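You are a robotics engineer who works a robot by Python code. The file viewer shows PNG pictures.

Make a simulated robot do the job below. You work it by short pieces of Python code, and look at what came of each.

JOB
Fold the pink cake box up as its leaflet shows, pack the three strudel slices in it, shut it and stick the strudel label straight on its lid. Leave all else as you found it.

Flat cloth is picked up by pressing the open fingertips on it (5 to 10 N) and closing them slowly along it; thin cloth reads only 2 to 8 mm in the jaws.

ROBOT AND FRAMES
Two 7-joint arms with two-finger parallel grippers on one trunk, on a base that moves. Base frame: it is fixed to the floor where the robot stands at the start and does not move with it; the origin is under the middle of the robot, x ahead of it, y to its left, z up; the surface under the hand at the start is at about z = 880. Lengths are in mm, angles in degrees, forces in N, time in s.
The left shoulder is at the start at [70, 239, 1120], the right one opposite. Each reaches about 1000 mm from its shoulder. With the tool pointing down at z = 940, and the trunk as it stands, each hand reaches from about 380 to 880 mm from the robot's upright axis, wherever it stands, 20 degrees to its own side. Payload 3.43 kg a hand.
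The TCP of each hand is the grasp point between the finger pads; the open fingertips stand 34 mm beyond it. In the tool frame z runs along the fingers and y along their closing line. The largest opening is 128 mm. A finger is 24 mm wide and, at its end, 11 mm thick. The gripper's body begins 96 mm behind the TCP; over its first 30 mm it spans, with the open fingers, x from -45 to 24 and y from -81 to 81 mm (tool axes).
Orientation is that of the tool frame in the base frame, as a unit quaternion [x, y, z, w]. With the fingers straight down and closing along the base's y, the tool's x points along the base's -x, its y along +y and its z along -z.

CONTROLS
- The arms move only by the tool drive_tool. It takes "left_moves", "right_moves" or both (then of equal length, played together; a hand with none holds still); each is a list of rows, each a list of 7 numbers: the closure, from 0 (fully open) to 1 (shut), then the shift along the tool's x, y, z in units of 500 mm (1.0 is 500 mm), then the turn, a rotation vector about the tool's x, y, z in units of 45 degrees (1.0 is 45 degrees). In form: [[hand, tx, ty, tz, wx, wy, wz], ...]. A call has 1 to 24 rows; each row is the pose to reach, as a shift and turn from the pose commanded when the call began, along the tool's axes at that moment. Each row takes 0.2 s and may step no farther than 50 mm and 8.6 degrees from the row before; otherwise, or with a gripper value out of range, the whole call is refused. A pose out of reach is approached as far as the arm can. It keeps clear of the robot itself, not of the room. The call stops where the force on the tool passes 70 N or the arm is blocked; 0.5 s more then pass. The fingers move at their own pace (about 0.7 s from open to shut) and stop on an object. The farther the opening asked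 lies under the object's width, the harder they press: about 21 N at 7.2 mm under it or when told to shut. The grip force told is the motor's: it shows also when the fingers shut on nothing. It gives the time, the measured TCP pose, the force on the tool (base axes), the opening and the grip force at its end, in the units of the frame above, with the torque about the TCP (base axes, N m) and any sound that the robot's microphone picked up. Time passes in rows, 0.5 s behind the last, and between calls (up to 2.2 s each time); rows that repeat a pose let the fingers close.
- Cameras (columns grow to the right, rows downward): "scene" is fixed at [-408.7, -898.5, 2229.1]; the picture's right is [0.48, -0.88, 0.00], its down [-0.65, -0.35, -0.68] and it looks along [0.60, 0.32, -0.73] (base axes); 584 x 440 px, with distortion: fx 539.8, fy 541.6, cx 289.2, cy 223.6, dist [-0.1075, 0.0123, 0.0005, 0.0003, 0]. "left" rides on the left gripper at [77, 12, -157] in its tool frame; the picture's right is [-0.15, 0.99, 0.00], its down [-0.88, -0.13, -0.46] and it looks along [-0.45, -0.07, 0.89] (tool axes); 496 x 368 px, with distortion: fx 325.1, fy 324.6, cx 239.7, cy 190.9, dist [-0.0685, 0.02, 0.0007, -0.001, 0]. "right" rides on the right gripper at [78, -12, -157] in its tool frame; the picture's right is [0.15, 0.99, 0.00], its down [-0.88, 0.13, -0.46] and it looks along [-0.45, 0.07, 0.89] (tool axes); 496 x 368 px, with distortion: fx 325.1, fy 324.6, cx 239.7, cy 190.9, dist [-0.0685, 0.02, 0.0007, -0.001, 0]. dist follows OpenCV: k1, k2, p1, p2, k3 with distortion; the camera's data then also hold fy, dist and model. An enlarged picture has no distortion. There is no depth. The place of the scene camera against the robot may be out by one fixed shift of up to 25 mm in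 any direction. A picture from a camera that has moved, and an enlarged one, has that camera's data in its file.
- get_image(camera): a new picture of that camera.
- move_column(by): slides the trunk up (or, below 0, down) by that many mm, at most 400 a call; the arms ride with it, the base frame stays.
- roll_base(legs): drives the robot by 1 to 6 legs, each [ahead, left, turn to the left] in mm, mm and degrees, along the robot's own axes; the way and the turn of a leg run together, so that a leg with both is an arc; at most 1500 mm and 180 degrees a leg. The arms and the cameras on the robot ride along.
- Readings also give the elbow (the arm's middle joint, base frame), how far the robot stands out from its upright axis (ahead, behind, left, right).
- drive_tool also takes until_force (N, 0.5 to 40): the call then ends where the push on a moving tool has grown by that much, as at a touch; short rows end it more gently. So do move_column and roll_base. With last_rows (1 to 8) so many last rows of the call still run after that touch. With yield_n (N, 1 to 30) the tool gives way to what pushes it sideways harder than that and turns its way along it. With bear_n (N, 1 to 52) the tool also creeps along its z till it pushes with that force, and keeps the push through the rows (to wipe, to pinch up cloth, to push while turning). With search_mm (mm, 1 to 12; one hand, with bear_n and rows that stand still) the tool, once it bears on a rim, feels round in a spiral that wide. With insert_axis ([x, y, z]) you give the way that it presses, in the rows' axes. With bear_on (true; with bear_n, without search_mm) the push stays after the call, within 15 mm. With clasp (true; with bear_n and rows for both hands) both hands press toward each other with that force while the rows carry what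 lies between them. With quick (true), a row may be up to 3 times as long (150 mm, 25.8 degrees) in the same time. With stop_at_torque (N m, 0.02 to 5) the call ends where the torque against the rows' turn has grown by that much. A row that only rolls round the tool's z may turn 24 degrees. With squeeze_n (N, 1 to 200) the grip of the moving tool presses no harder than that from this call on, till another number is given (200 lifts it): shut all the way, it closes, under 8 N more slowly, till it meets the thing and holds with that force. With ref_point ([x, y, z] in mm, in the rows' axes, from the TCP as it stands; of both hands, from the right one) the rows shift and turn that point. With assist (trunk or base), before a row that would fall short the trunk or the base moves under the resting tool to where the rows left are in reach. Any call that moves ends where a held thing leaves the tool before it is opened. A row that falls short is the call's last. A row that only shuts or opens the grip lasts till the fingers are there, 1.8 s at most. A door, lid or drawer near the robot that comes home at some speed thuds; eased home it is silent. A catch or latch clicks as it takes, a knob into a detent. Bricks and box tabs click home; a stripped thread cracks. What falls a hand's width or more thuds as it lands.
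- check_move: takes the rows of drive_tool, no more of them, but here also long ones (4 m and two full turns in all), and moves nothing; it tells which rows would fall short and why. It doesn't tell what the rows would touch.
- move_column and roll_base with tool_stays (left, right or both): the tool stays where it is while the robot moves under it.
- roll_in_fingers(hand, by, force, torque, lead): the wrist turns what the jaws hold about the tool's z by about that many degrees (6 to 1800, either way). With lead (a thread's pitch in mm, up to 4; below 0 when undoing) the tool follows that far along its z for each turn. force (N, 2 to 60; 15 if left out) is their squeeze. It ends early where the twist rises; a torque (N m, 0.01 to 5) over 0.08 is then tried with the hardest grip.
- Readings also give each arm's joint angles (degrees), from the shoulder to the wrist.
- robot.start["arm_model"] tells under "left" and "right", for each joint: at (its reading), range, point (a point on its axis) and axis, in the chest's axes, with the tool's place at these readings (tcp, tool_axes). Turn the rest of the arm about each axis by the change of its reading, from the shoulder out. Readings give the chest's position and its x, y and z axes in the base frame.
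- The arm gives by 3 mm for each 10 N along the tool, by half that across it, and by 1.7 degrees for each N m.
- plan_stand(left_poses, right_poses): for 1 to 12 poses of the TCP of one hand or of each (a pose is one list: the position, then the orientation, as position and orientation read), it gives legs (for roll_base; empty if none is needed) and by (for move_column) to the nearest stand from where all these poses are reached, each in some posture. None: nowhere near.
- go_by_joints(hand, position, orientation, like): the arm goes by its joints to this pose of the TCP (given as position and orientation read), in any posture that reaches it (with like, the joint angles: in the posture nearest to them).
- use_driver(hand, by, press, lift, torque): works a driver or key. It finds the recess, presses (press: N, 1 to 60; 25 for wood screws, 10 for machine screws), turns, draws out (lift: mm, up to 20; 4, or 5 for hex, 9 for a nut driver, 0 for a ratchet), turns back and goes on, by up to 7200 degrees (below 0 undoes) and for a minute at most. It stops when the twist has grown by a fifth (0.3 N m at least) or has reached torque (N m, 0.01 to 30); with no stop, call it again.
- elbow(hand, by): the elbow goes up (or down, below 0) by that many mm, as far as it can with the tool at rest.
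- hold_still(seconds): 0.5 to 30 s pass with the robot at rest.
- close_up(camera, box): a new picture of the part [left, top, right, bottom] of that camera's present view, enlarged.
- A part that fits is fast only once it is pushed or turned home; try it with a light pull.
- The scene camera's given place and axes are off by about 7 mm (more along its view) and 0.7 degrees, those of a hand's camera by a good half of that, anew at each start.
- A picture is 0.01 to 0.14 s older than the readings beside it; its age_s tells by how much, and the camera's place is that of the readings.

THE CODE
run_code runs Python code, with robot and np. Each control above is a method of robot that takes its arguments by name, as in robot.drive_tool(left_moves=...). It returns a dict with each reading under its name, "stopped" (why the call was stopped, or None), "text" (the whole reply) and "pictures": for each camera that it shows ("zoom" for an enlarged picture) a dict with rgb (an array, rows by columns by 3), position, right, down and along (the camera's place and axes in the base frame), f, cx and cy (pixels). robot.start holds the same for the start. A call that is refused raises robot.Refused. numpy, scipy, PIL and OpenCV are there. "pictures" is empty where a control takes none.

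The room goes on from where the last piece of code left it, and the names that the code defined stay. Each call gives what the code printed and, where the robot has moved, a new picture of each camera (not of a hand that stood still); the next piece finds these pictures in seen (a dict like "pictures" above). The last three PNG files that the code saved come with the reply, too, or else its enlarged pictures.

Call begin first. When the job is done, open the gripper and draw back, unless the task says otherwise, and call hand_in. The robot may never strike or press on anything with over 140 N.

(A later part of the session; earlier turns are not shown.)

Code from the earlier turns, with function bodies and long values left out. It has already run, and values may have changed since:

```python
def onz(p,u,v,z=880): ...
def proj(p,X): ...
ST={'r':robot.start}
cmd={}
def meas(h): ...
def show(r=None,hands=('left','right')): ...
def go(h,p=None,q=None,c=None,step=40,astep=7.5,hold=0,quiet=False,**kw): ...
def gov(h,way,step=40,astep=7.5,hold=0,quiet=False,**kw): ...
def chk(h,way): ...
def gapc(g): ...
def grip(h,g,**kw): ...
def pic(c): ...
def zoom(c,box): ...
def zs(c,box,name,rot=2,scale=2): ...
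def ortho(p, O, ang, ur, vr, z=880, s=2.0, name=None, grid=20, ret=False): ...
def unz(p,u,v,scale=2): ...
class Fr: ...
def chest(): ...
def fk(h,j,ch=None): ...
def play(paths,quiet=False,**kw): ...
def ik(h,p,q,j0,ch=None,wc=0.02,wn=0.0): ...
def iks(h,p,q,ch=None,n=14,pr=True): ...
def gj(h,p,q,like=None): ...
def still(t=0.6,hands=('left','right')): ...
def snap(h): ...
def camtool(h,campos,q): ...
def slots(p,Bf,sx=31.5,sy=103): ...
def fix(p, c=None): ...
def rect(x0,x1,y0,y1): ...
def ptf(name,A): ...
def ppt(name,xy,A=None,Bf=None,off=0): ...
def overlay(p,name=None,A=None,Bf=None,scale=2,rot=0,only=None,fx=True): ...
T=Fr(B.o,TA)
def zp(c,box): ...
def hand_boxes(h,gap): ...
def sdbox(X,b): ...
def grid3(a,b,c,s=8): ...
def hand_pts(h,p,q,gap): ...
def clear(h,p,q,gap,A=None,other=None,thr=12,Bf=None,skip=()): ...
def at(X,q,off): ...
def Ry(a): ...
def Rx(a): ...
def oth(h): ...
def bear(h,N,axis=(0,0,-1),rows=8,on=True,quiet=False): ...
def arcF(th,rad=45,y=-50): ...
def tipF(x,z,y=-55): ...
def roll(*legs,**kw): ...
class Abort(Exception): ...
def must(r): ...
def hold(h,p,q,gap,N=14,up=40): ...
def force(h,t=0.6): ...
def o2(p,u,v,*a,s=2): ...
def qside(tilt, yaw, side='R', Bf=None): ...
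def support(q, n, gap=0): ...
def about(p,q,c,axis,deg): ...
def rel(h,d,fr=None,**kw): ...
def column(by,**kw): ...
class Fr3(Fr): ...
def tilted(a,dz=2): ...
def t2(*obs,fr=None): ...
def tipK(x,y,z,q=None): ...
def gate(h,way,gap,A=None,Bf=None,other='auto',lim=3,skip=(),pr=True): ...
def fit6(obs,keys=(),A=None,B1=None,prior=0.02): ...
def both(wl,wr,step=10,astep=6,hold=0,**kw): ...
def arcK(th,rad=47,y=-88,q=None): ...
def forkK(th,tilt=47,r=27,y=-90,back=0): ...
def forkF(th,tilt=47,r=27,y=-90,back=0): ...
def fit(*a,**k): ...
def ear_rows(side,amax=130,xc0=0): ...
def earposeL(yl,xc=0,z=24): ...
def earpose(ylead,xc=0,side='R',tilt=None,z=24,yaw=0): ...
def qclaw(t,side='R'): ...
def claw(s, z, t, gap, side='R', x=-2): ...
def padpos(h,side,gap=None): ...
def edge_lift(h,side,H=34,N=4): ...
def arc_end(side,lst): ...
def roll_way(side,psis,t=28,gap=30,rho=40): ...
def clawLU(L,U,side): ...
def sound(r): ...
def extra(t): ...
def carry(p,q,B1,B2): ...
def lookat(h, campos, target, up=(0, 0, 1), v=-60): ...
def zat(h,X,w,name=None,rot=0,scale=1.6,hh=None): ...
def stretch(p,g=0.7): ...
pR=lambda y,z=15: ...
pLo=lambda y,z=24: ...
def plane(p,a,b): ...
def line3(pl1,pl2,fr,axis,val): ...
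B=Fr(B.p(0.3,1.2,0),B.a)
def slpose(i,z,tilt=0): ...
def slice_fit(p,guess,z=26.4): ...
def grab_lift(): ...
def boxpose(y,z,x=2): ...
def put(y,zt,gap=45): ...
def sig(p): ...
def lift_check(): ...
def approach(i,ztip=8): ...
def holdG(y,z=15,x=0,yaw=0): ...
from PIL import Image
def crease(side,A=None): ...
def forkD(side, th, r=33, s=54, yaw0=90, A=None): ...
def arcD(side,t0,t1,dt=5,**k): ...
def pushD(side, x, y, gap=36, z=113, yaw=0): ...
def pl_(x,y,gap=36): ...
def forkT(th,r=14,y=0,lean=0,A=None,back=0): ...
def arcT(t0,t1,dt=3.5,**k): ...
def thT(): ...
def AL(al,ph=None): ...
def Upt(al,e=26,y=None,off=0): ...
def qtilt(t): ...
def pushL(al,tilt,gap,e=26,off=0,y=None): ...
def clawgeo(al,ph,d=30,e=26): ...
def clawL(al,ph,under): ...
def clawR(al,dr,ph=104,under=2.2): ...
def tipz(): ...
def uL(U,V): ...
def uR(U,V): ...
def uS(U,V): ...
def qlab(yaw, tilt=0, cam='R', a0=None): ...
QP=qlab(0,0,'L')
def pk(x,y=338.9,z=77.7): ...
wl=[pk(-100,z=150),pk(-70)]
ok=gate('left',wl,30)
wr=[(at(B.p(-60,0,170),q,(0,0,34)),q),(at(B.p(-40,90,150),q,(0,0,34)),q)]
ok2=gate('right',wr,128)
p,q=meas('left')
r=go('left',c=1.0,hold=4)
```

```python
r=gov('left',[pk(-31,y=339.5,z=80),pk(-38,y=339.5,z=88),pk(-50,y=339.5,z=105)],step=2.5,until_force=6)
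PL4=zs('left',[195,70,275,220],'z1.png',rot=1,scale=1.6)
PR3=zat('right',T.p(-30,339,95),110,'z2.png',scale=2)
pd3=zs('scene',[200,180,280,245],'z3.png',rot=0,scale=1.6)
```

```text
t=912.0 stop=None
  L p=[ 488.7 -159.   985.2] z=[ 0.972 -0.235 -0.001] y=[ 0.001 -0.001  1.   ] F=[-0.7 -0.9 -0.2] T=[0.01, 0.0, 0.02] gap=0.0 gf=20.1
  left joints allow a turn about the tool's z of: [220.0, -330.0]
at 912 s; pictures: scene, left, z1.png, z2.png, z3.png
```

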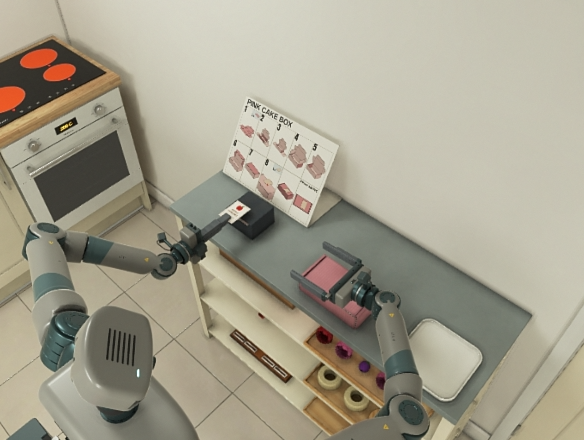

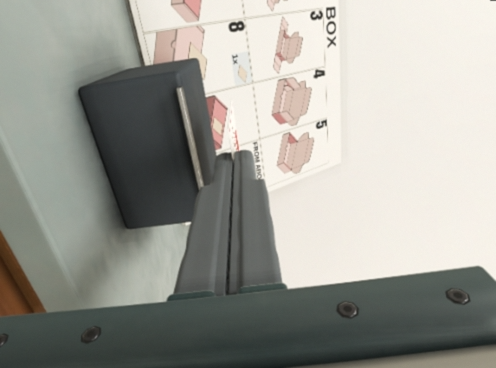

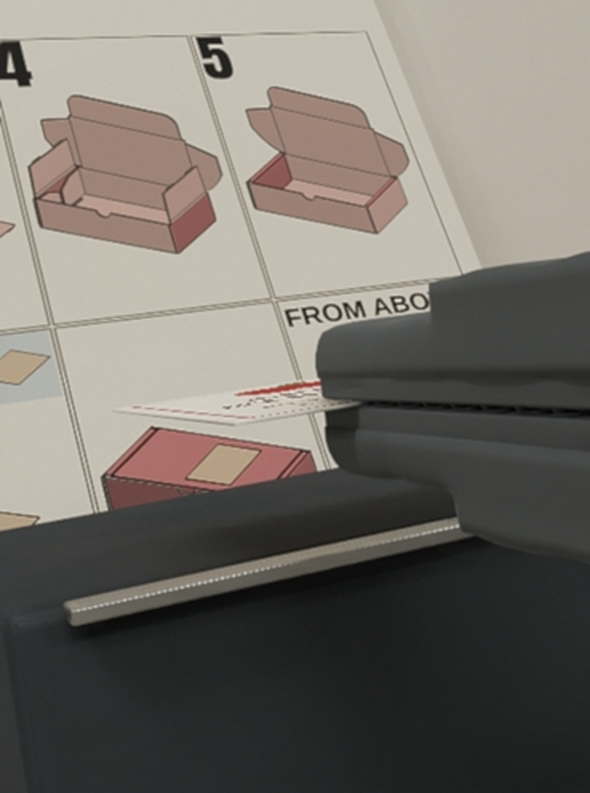

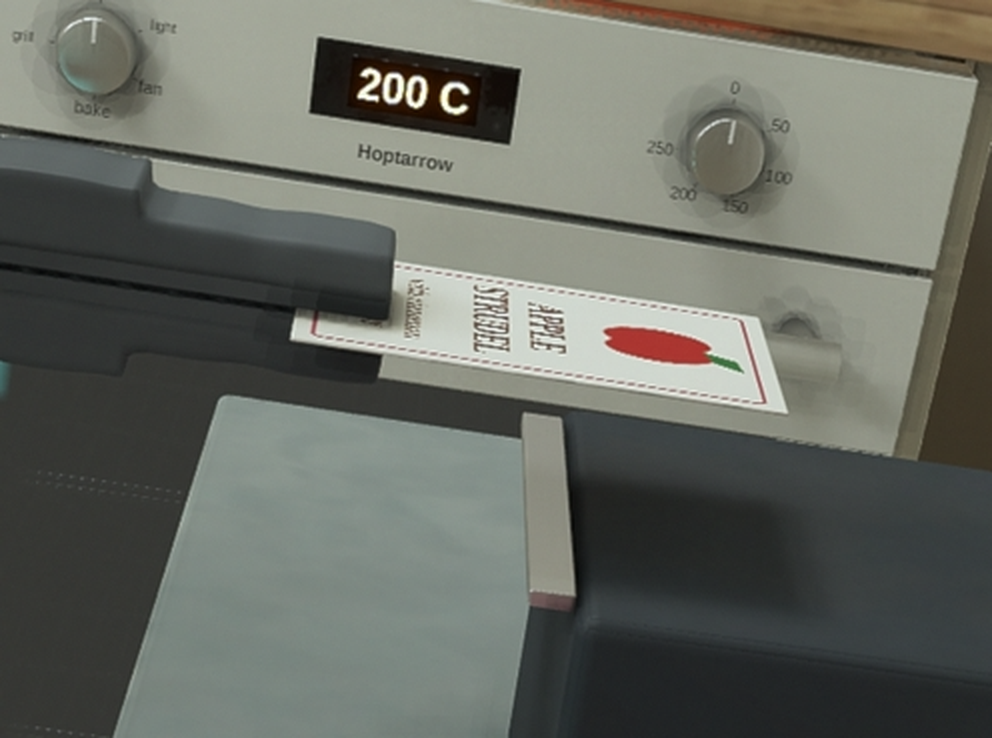

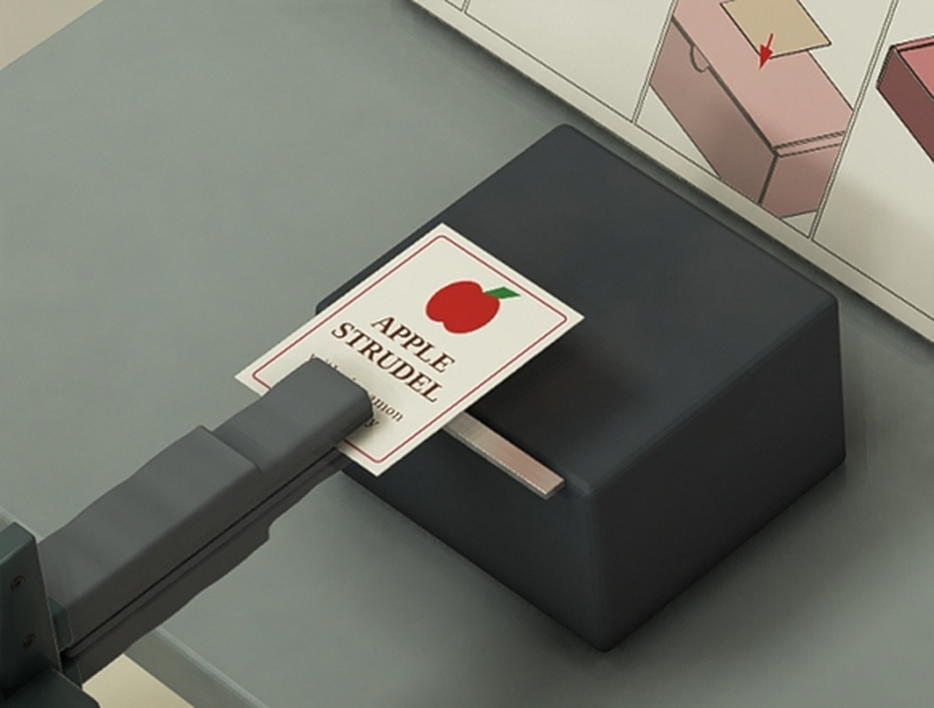

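```python
QR=qside(35,-10)
def rp(x,y,z): return at(B.p(x,y,z),QR,(0,0,34)),QR
wr=[(at(B.p(-40,-20,180),qside(70,-5),(0,0,34)),qside(70,-5)),rp(5,-75,150)]
ok=gate('right',wr+[rp(36,-20,90),rp(36,-20,66)],128,lim=-5); print(ok)
if ok:
    must(gov('right',wr,step=30,astep=6,hold=1))
    PB=snap('right'); overlay(PB,'ov.png',only=['lid','rL','rR','F'])
    PS=zp('scene',[280,240,400,345]); overlay(PS,'ov2.png',only=['lid','rL','rR','F'])
```

```text
0 []
  1 []
  2 []
  3 ['lid/tip- 3']
every row is in reach
True
t=914.7 stop=None
  R p=[ 447.  -672.9 1059.2] z=[ 0.233  0.521 -0.821] y=[ 0.913 -0.408 -0.001] F=[0.2 0.3 0.3] T=[-0.01, -0.02, 0.02] gap=128.0 gf=0.0
  right joints allow a turn about the tool's z of: [250.0, -130.0]
at 915 s; pictures: scene, right, ov.png, ov2.png
```

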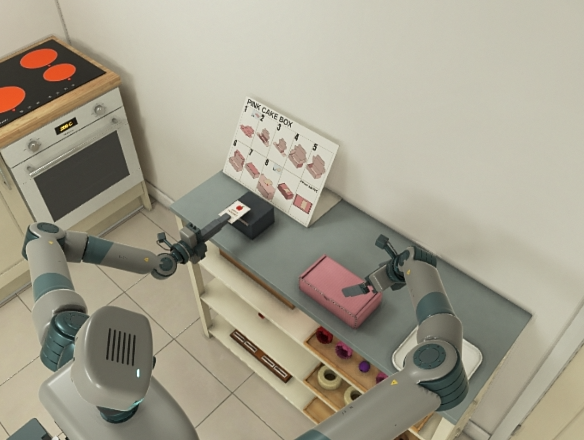

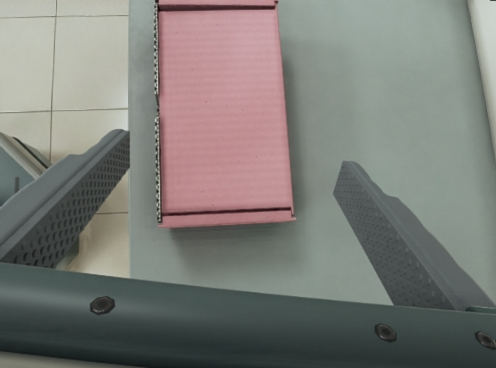

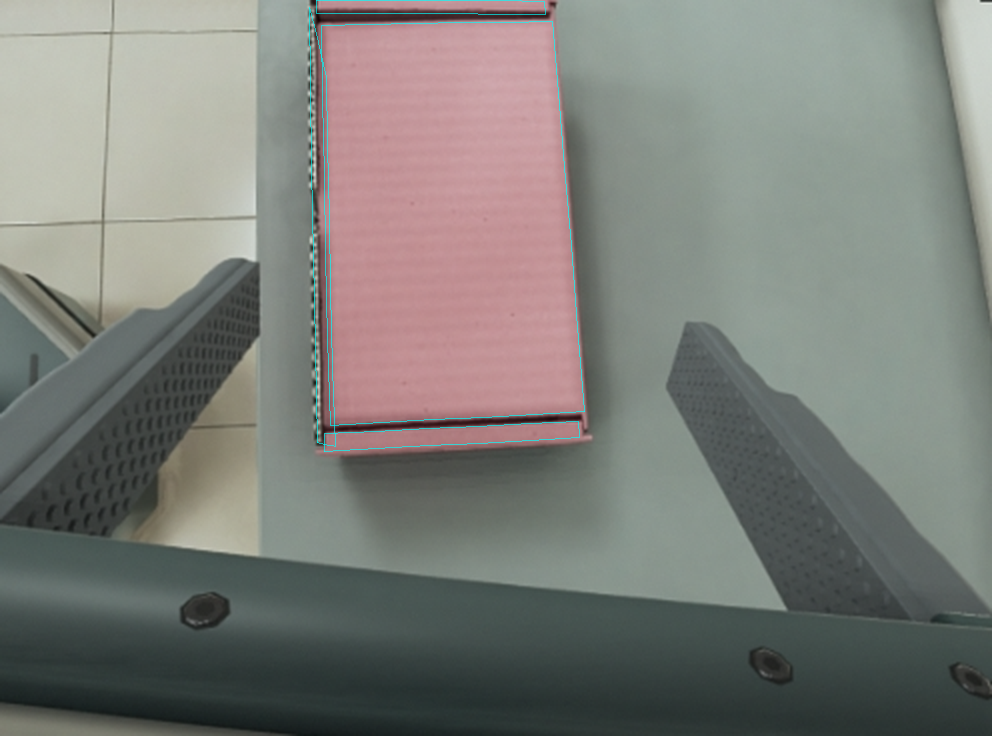

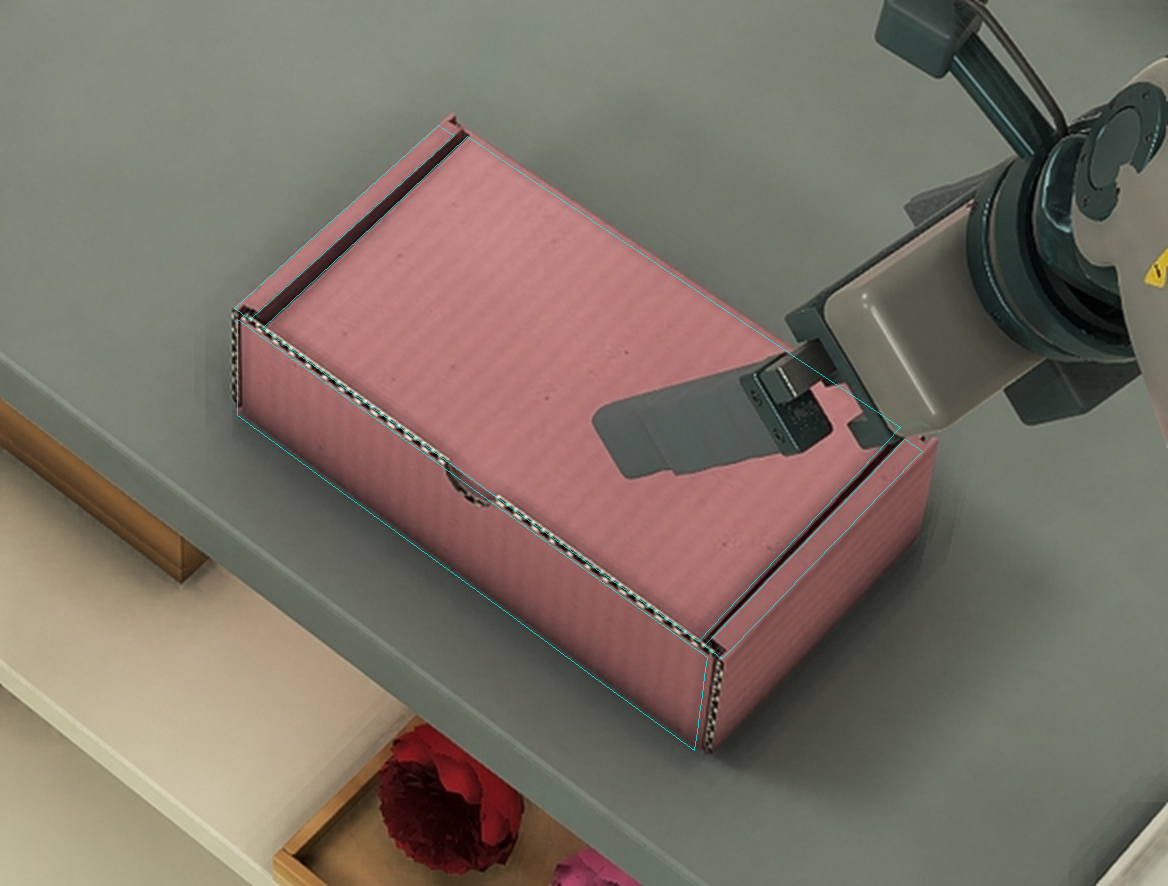

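```python
TILT=13
def lp(x,y,z,yaw=0,tilt=None):
    # middle of the label's far edge at B(x,y,z)
    q=qlab(0,TILT if tilt is None else tilt,'L',B.a+yaw); return at(B.p(x,y,z),q,(1.2,0,34+68)),q
print(B.iv(lp(0,0,0)[1].apply([1,0,0])))
wl=[pk(-70,z=135),lp(10,250,130,tilt=4),lp(30,80,110,tilt=9),lp(44,-20.5,77)]
ok=gate('left',wl,0); print(ok)
if ok:
    must(gov('left',wl,step=14,astep=3,hold=2))
    PB=zp('right',[120,0,320,230]); Image.fromarray(PB['rgb']).resize((PB['rgb'].shape[1]*2,PB['rgb'].shape[0]*2),Image.LANCZOS).save('z1.png')
    PS=zp('scene',[280,240,400,345]); overlay(PS,'ov2.png',only=['lid'])
    print(PB['rgb'].shape,ST['r']['left_joint angles'],ST['r']['left_elbow'])
```

```text
[ 0.  1. -0.]
  0 []
  1 []
  2 []
  3 []
every row is in reach
True
t=923.7 stop=None
  L p=[ 411.6 -587.2  981.6] z=[ 0.945 -0.234 -0.23 ] y=[ 0.224 -0.053  0.973] F=[-0.5  0.   0.3] T=[-0.02, 0.0, -0.01] gap=0.0 gf=19.4
  left joints allow a turn about the tool's z of: [230.0, -190.0]
(369, 496, 3) [58.7, 21.1, -86.7, 109.8, -17.1, -88.2, -2.3] [223.3, -195.2, 1041.2]
at 924 s; pictures: scene, left, z1.png, ov2.png
```

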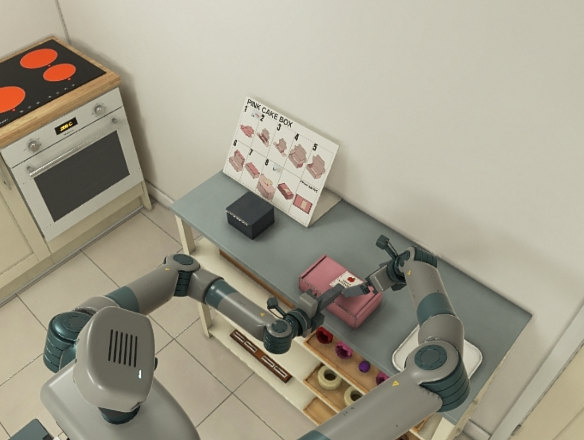

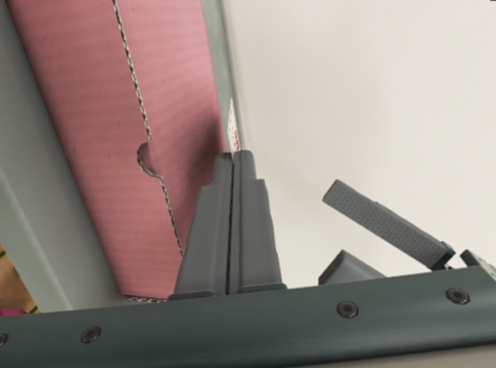

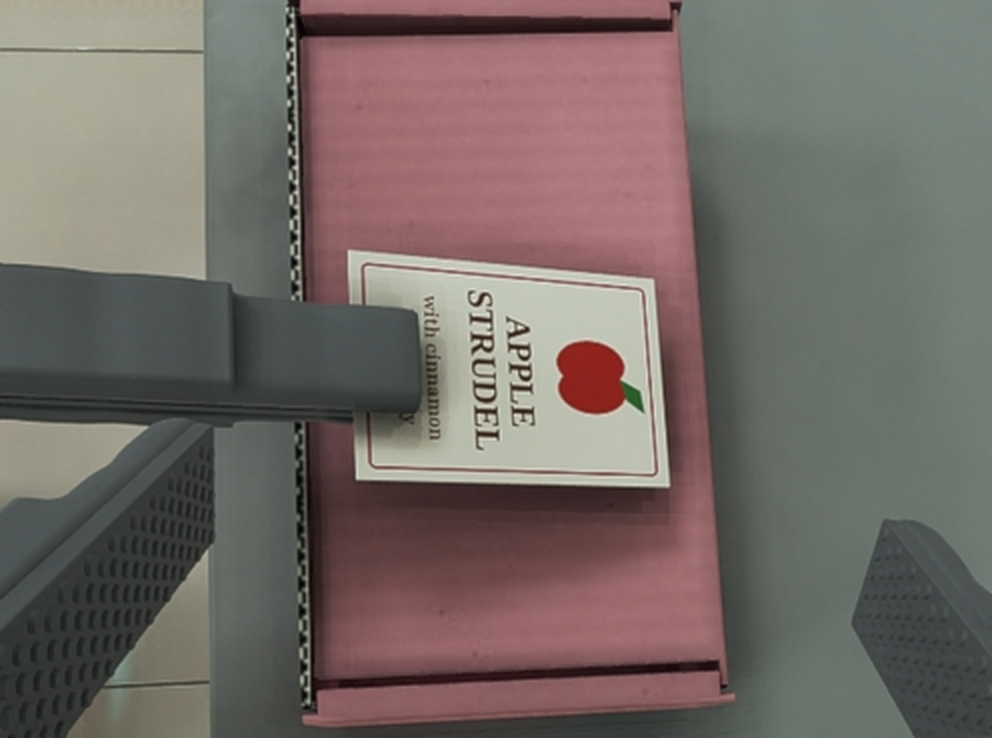

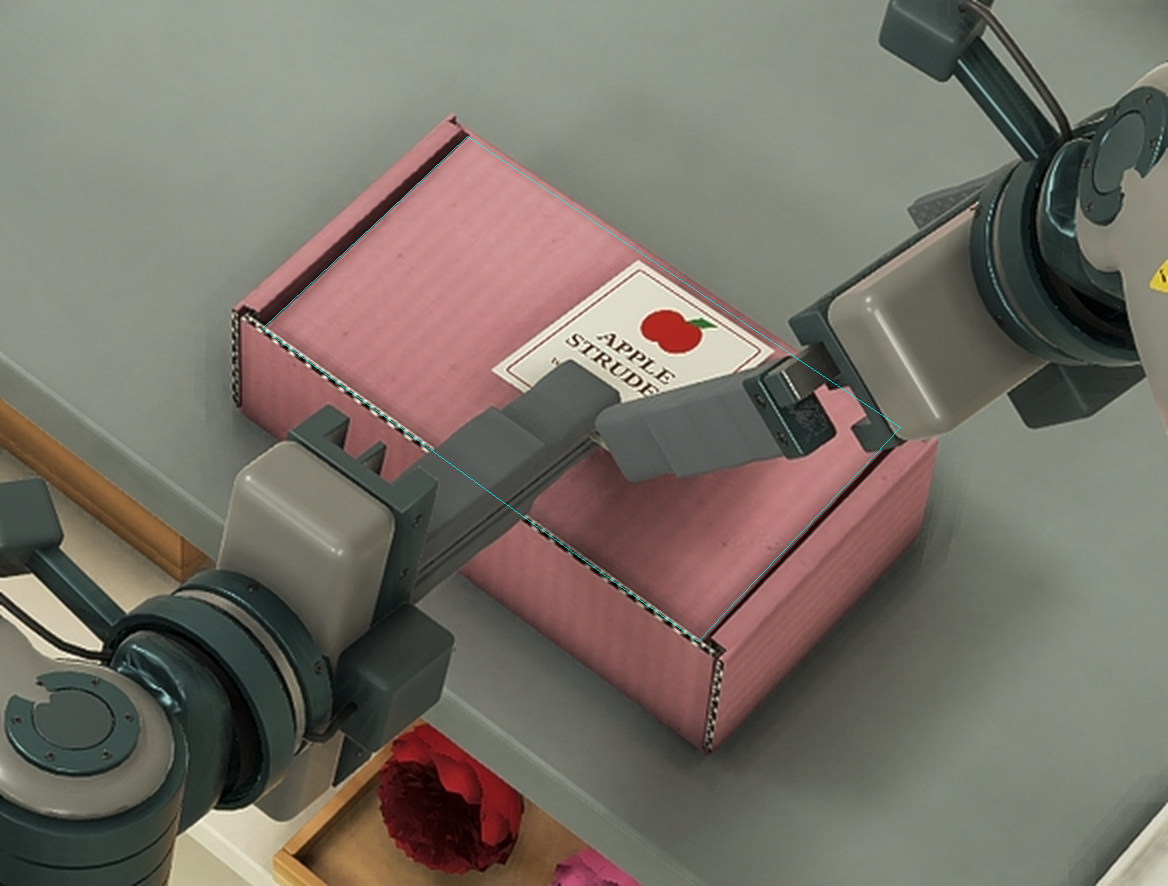

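```python
from scipy.ndimage import map_coordinates
def edgefit(p,a,b,chan,w=4,n=40,s=2):
    # a,b: rough ends in the 2x picture; returns subpixel edge points (picture px)
    a=(np.array(a,float)+.5)/s-.5;b=(np.array(b,float)+.5)/s-.5; d=(b-a)/np.linalg.norm(b-a); nn=np.array([-d[1],d[0]])
    ts=np.linspace(-w,w,8*w+1); out=[]
    for f in np.linspace(0.06,0.94,n):
        c=a+f*(b-a); P=c+ts[:,None]*nn; v=map_coordinates(chan,[P[:,1],P[:,0]],order=1); g=np.abs(np.gradient(v)); k=g.argmax()
        m=np.abs(ts-ts[k])<=1.3; out.append(c+nn*(g[m]@ts[m])/g[m].sum())
    return np.array(out)
def onplane(p,uv,X0,n):
    out=[]
    for u,v in uv:
        o=np.array(p['position']); d=onz(p,u,v,z=880)-o; out.append(o+d*((X0-o)@n)/(d@n))
    return np.array(out)
def linef(X,ax):
    # ax=0: edge runs along x, gives y at its middle and the yaw; ax=1: along y
    Y=B.inv(X); k,c=np.polyfit(Y[:,ax],Y[:,1-ax],1); res=Y[:,1-ax]-k*Y[:,ax]-c; m=np.abs(res)<2*res.std()+1e-6; k,c=np.polyfit(Y[m,ax],Y[m,1-ax],1)
    return np.round([Y[m,1-ax].mean(),np.degrees(np.arctan(k))*(1 if ax==0 else -1),Y[m,2].mean(),res[m].std()],2)
def measure(PB,lab,box,labplane):
    pp=fix(PB); im=PB['rgb'].astype(float); G=im[...,1]; RG=im[...,0]-im[...,1]
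    for k,(a,b,ax) in lab.items(): print('label',k,linef(onplane(pp,edgefit(PB,a,b,G,w=2),*labplane),ax))
    for k,(a,b,ax,z,ch) in box.items(): print('box',k,linef(onplane(pp,edgefit(PB,a,b,{'G':G,'RG':RG}[ch],w=3),B.p(0,0,z),np.array([0,0,1.])),ax))
np.set_printoptions(precision=2,suppress=True)
p,q=meas('left')
measure(PB,{'left':((348,250),(654,279),0),'right':((356,480),(669,488),0),'far':((654,279),(669,488),1)},
 {'back':((679,30),(724,660),1,60.5,'RG'),'rimR_in':((325,690),(715,673),0,63,'G'),'rimL_in':((305,20),(668,18),0,63,'G'),'lidL':((310,38),(668,31),0,60,'G'),'lidR':((325,678),(715,661),0,60,'G')},(p,q.apply([0,1,0])))
print(B.inv(p+q.apply([1.2,0,102])))
```

```text
label left [ 7.82  0.26 88.27  0.03]
label right [-52.86   0.24  88.56   0.04]
label far [43.06  0.33 78.25  0.03]
box back [60.   -0.14 60.5   0.09]
box rimR_in [-102.6    -0.12   63.      0.05]
box rimL_in [100.55   0.06  63.     0.12]
box lidL [96.83  1.59 60.    0.06]
box lidR [-99.61  -0.02  60.     0.07]
[ 43.47 -19.86  78.15]
at 924 s; pictures: none, as the robot has not moved
```

```python
r=gov('left',[lp(44,-19.5,70,-0.3),lp(44,-19.5,63,-0.3)],step=1.5,until_force=1.5)
p,q=meas('left'); print(B.inv(p+q.apply([1.2,0,102])))
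PB=zp('right',[120,0,320,230]); Image.fromarray(PB['rgb']).resize((PB['rgb'].shape[1]*2,PB['rgb'].shape[0]*2),Image.LANCZOS).save('z1.png')
PL4=zs('left',[185,85,265,215],'z2.png',rot=1,scale=2)
```

```text
t=926.2 stop=None
  L p=[ 411.9 -585.2  967.1] z=[ 0.943 -0.239 -0.23 ] y=[ 0.223 -0.056  0.973] F=[ 0.1  0.8 -0.3] T=[-0.04, 0.01, -0.02] gap=0.0 gf=20.0
  left joints allow a turn about the tool's z of: [230.0, -190.0]
[ 43.28 -18.42  63.63]
at 926 s; pictures: scene, left, z1.png, z2.png
```

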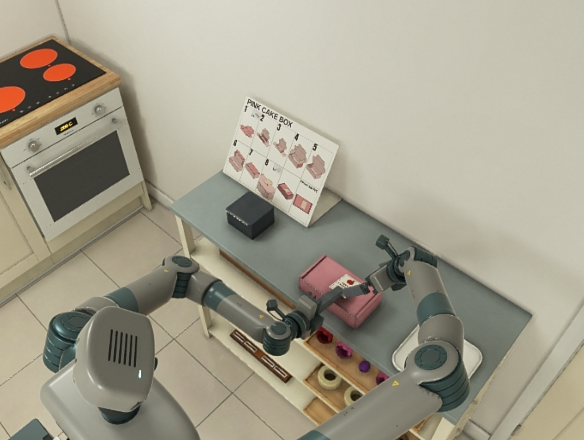

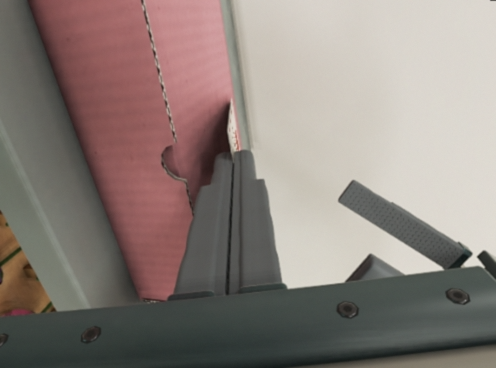

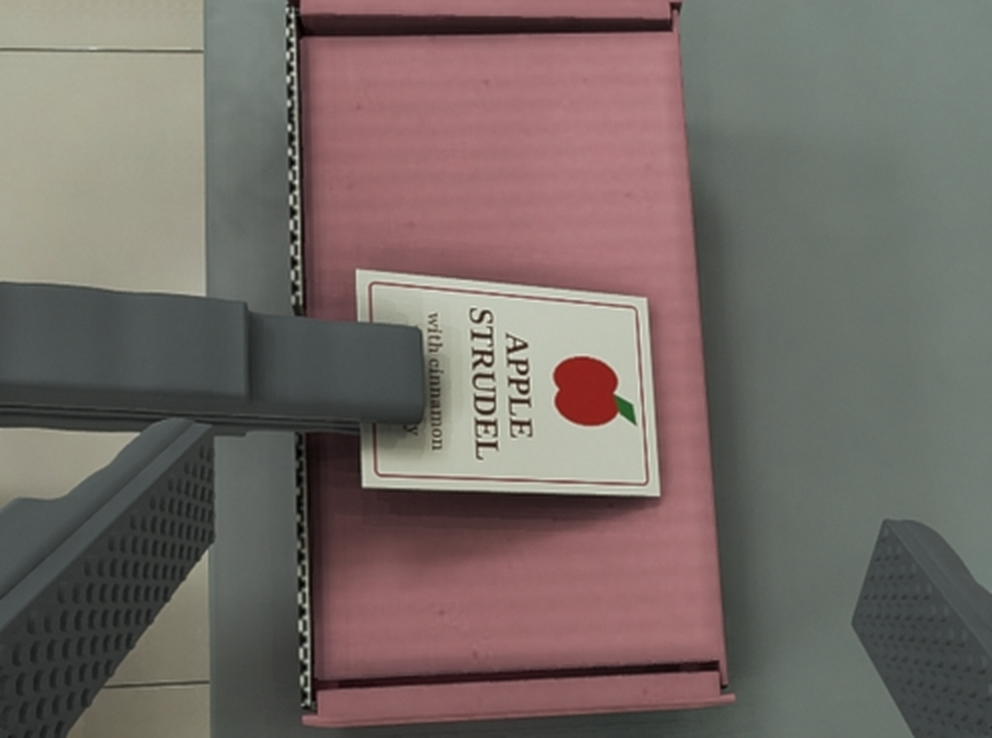

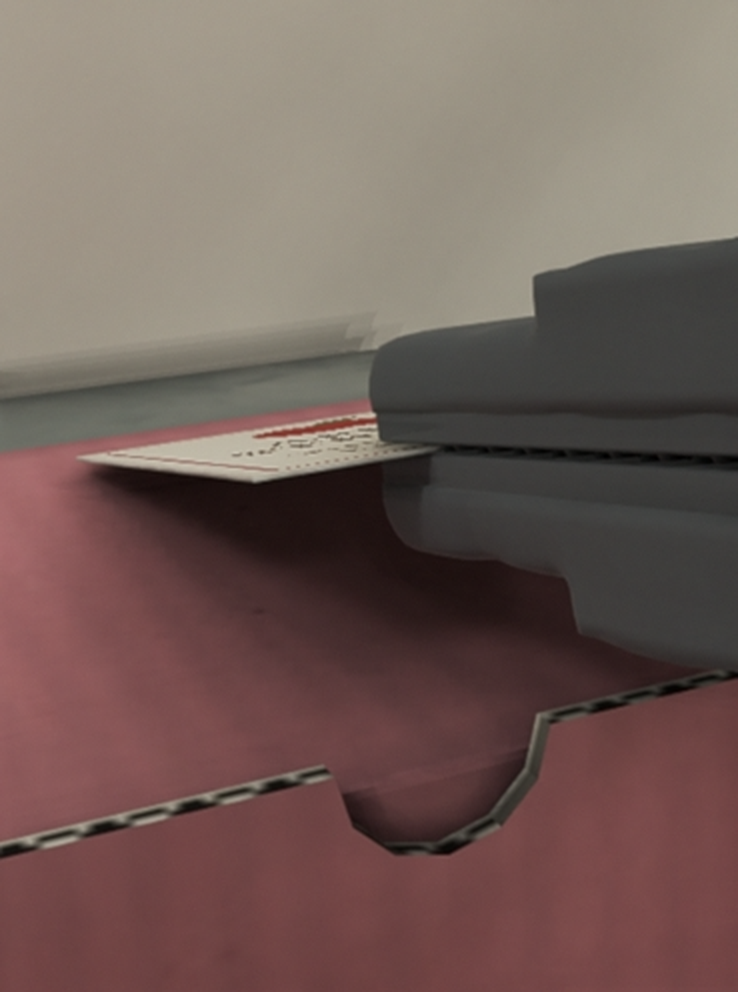

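```python
r=gov('left',[lp(44,-19.7,60.6,-0.3)],step=0.8,hold=2)
p,q=meas('left'); print(B.inv(p+q.apply([1.2,0,102])))
PB=zp('right',[120,0,320,230]); Image.fromarray(PB['rgb']).resize((PB['rgb'].shape[1]*2,PB['rgb'].shape[0]*2),Image.LANCZOS).save('z1.png')
PL4=zs('left',[185,85,265,215],'z2.png',rot=1,scale=2)
def labends(PB,p,q):
    pp=fix(PB); c={k:(proj(pp,p+q.apply(v))[0]+.5)*2-.5 for k,v in {'fl':(29,0,17),'fr':(-31.5,0,17),'bl':(29,0,101.5),'br':(-31.5,0,101.5)}.items()}
    return {'left':(c['fl'],c['bl'],0),'right':(c['fr'],c['br'],0),'far':(c['bl'],c['br'],1)}
BOXE={'back':((679,30),(724,660),1,60.5,'RG'),'rimR_in':((325,690),(715,673),0,63,'G'),'rimL_in':((305,20),(668,18),0,63,'G')}
measure(PB,labends(PB,p,q),BOXE,(p,q.apply([0,1,0])))
```

```text
t=927.4 stop=None
  L p=[ 411.5 -586.1  964.8] z=[ 0.944 -0.24  -0.227] y=[ 0.22  -0.055  0.974] F=[0.3 0.  0.2] T=[0.0, -0.08, 0.03] gap=0.0 gf=19.6
  left joints allow a turn about the tool's z of: [230.0, -190.0]
[ 43.18 -19.51  61.63]
label left [ 8.74 -0.29 71.68  0.04]
label right [-51.95  -0.26  71.87   0.04]
label far [42.72 -0.24 61.74  0.03]
box back [59.96 -0.13 60.5   0.13]
box rimR_in [-102.7    -0.14   63.      0.05]
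box rimL_in [100.55   0.05  63.     0.13]
at 927 s; pictures: scene, z1.png, z2.png
```

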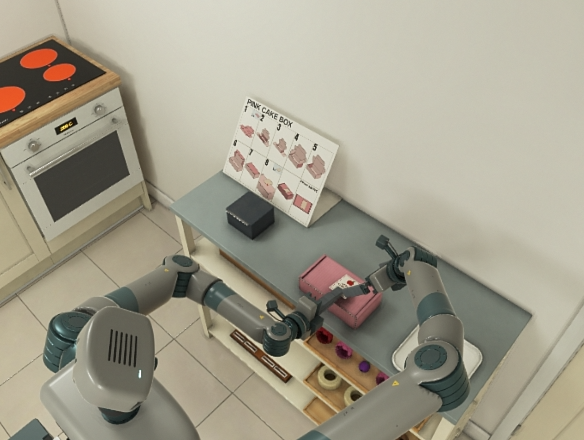

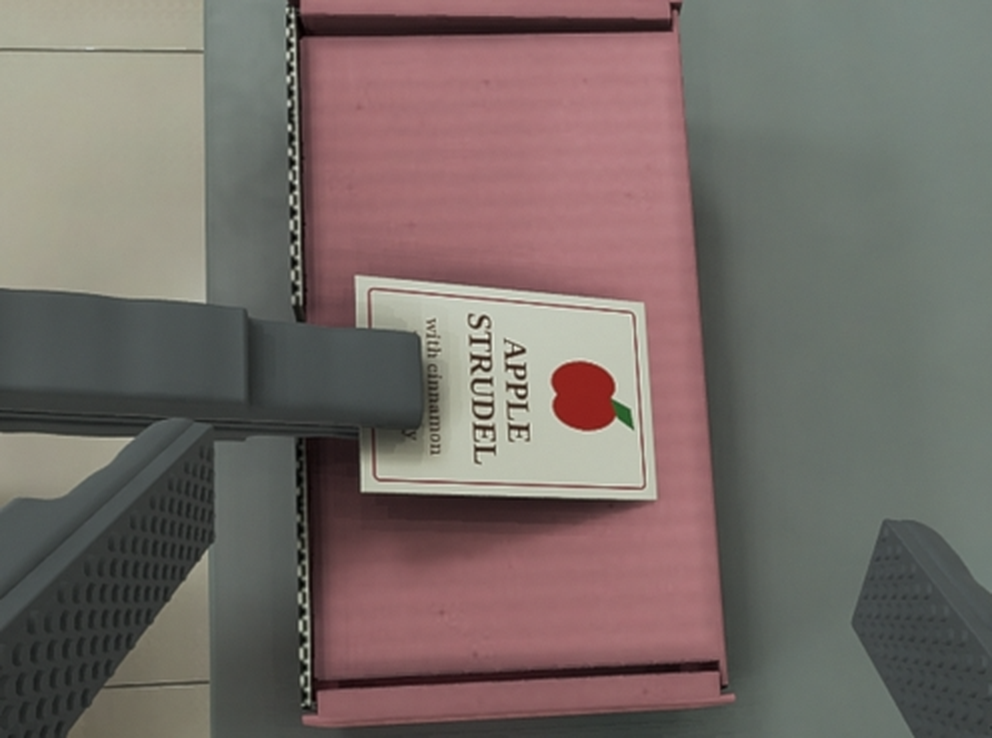

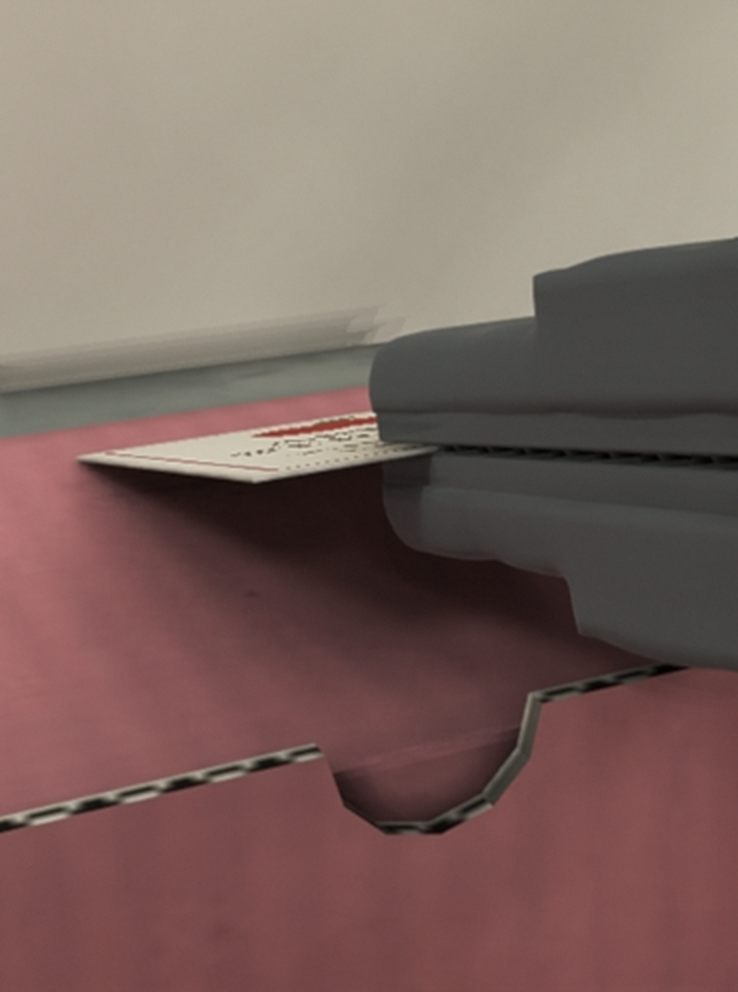

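```python
def rc(x,y,z): return at(B.p(x,y,z),QR,(-12,0,34)),QR
must(go('right',c=1.0,hold=3,quiet=True))
way=[rc(42,-21.5,105),rc(42,-21.5,72)]
ok=gate('right',way,0,lim=3); print(ok)
if ok:
    must(gov('right',way,step=12,quiet=True))
    r=gov('right',[rc(42,-21.5,56)],step=1.2,until_force=2)
    p,q=meas('right'); print(B.inv(p+q.apply([-12,0,34])))
    PR5=zs('right',[130,40,330,200],'z1.png',rot=0,scale=2)
    PL4=zs('left',[185,85,265,215],'z2.png',rot=1,scale=2)
```

```text
0 []
  1 []
every row is in reach
True
t=935.0 stop=stopped in row 10 (right hand): the force on the tool changed by as much as was asked; the commanded pose now lies on the row's line, as far along as the tool got
  R p=[ 501.3 -618.9  979.2] z=[ 0.231  0.524 -0.82 ] y=[ 0.913 -0.409 -0.004] F=[-0.4 -0.7  0.4] T=[0.04, -0.02, 0.02] gap=0.2 gf=16.9
  right joints allow a turn about the tool's z of: [250.0, -120.0] | stopped in row 10 (right hand): the force on the tool changed by as much as was asked; the commanded pose now lies on the row's line, as far along as the tool got
[ 40.46 -20.78  64.46]
at 935 s; pictures: scene, right, z1.png, z2.png
```

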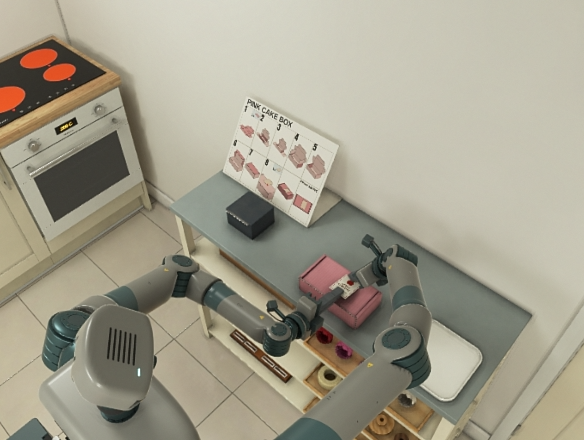

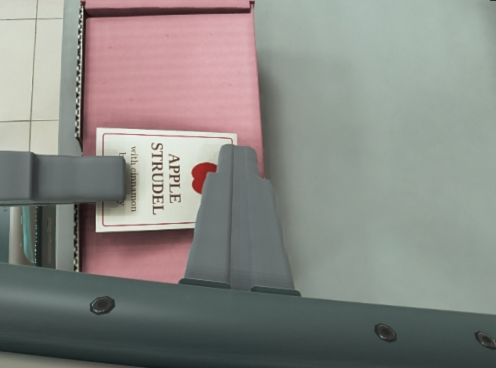

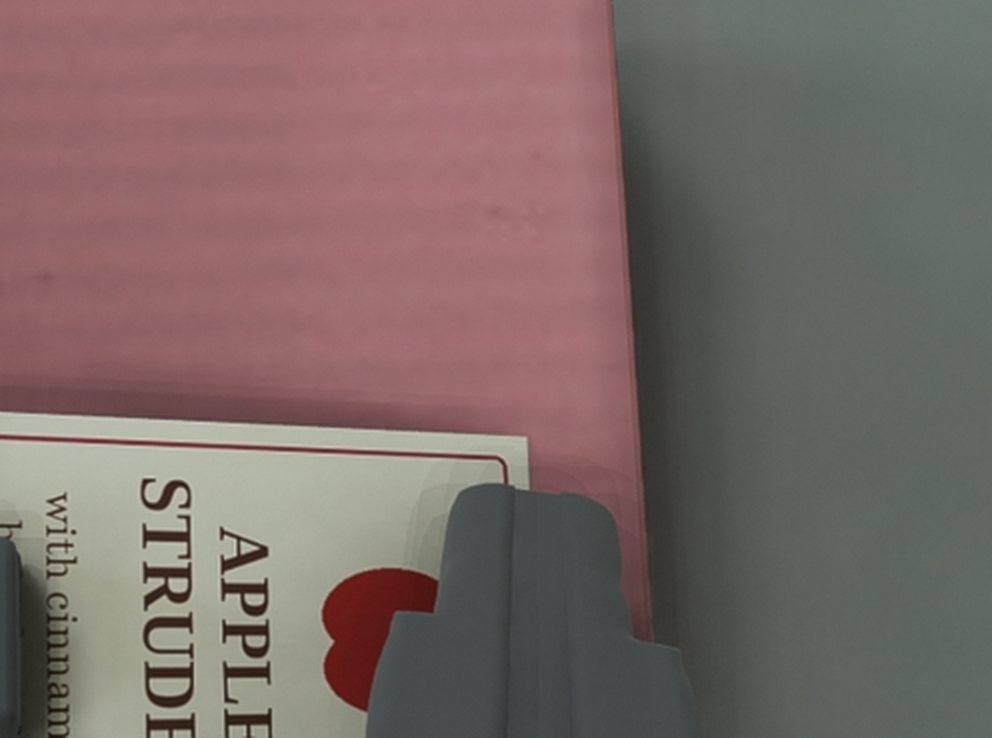

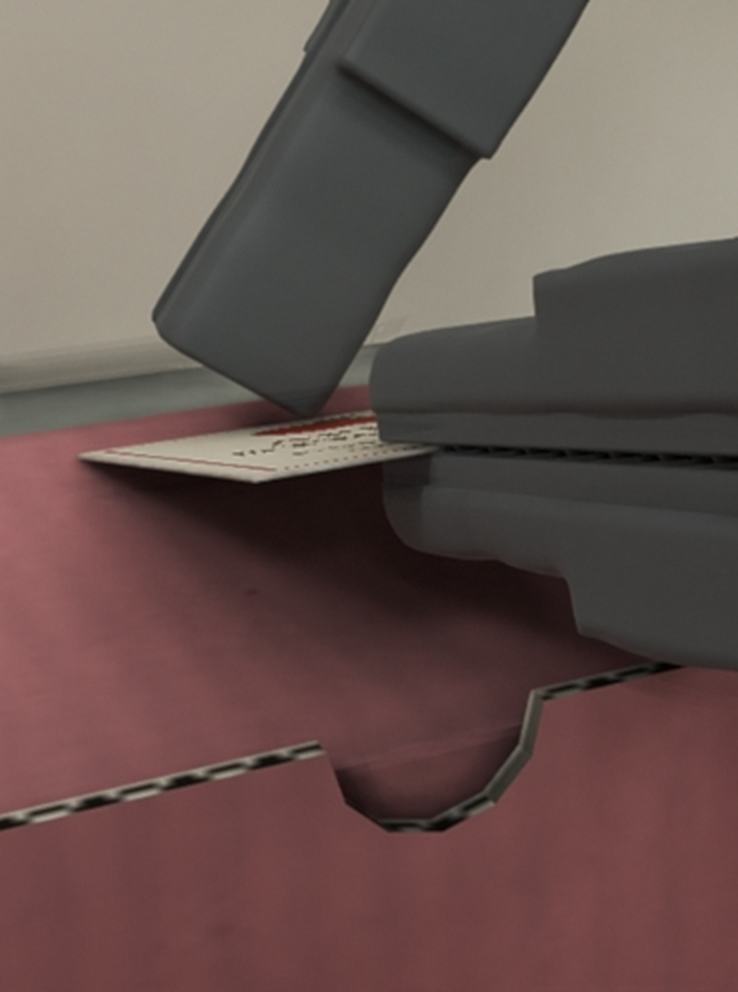

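```python
r=bear('right',6,rows=10)
p,q=meas('right'); print(B.inv(p+q.apply([-12,0,34])), force('right'))
PL4=zs('left',[185,85,265,215],'z1.png',rot=1,scale=1.5)
p,q=cmd['left']
r=play({'left':[(p+q.apply([0,1.0,0]),q,gapc(6)),(p+q.apply([0,2,0]),q,gapc(6))]+[(p+q.apply([0,2,0]),q,gapc(6))]*3})
show(hands=('right',))
PL4=zs('left',[185,85,265,215],'z2.png',rot=1,scale=1.5)
PR5=zs('right',[70,90,290,260],'z3.png',rot=0,scale=2)
```

```text
t=937.1 stop=None
  R p=[ 500.5 -619.5  977.3] z=[ 0.231  0.524 -0.82 ] y=[ 0.913 -0.409 -0.004] F=[-1.5  0.3  6.8] T=[0.09, 0.09, 0.01] gap=0.2 gf=16.7
  right joints allow a turn about the tool's z of: [250.0, -120.0]
[ 39.83 -21.56  62.56] [-0.97 -1.07  5.5 ]
t=939.1 stop=None
  L p=[ 411.8 -586.2  966.7] z=[ 0.944 -0.238 -0.229] y=[ 0.222 -0.055  0.973] F=[ 1.   0.6 -0.8] T=[0.04, 0.07, 0.01] gap=6.1 gf=0.4
  left joints allow a turn about the tool's z of: [230.0, -190.0]
t=939.1 stop=None
  R p=[ 500.6 -619.5  977.2] z=[ 0.233  0.525 -0.819] y=[ 0.912 -0.409 -0.003] F=[-0.9 -0.2  6.3] T=[0.09, 0.02, 0.01] gap=0.2 gf=15.8
at 939 s; pictures: scene, left, z1.png, z2.png, z3.png
```

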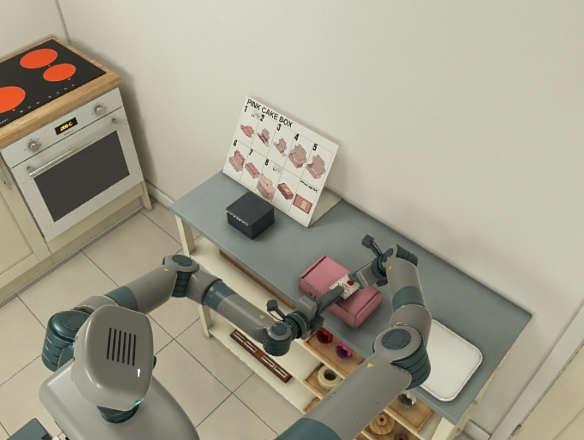

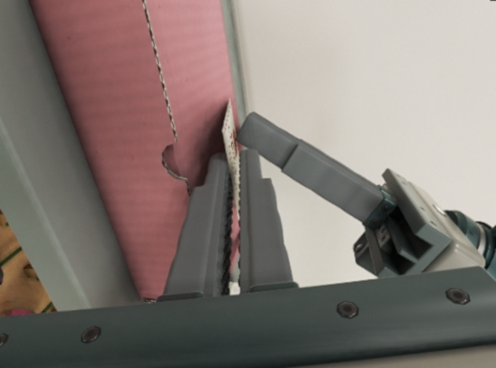

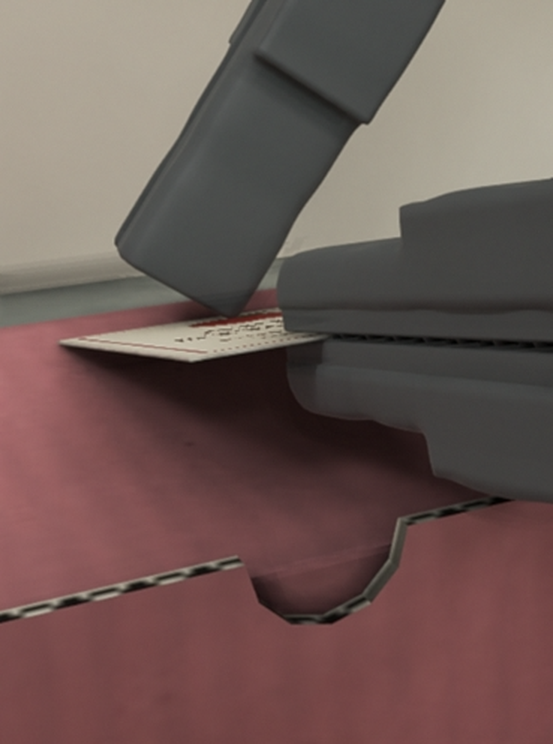

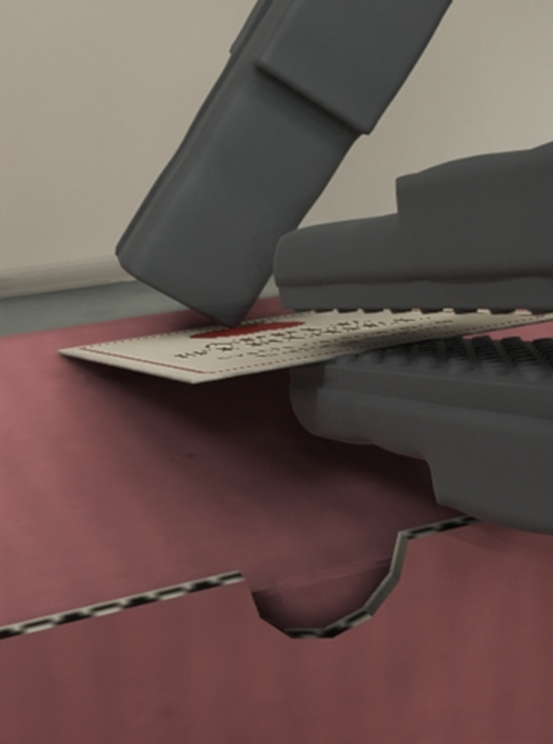

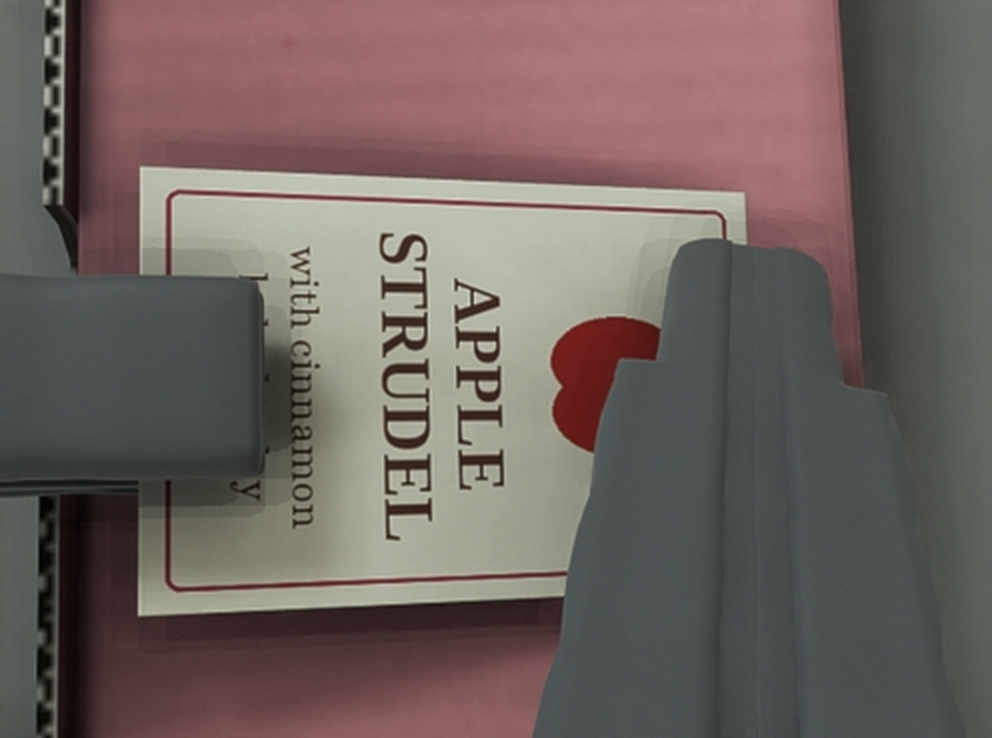

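```python
p,q=cmd['left']
r=gov('left',[(p+B.v([-12,0,1]),q),(p+B.v([-24,0,2]),q)],step=1.5,hold=2)
show(hands=('right',)); print(extra(r['text']))
PL4=zs('left',[165,85,265,215],'z2.png',rot=1,scale=1.5)
PR5=zs('right',[70,90,290,260],'z3.png',rot=0,scale=2)
```

```text
t=943.5 stop=None
  L p=[ 389.2 -581.   968.7] z=[ 0.944 -0.238 -0.229] y=[ 0.222 -0.055  0.973] F=[ 0.6 -0.1  0.7] T=[0.07, -0.01, 0.0] gap=6.0 gf=0.0
  left joints allow a turn about the tool's z of: [230.0, -200.0]
t=943.5 stop=None
  R p=[ 500.4 -621.1  975.8] z=[ 0.235  0.524 -0.818] y=[ 0.912 -0.41  -0.001] F=[-1.3 -2.   5.6] T=[0.03, -0.01, 0.01] gap=0.2 gf=16.0
[]
at 944 s; pictures: scene, left, z2.png, z3.png
```

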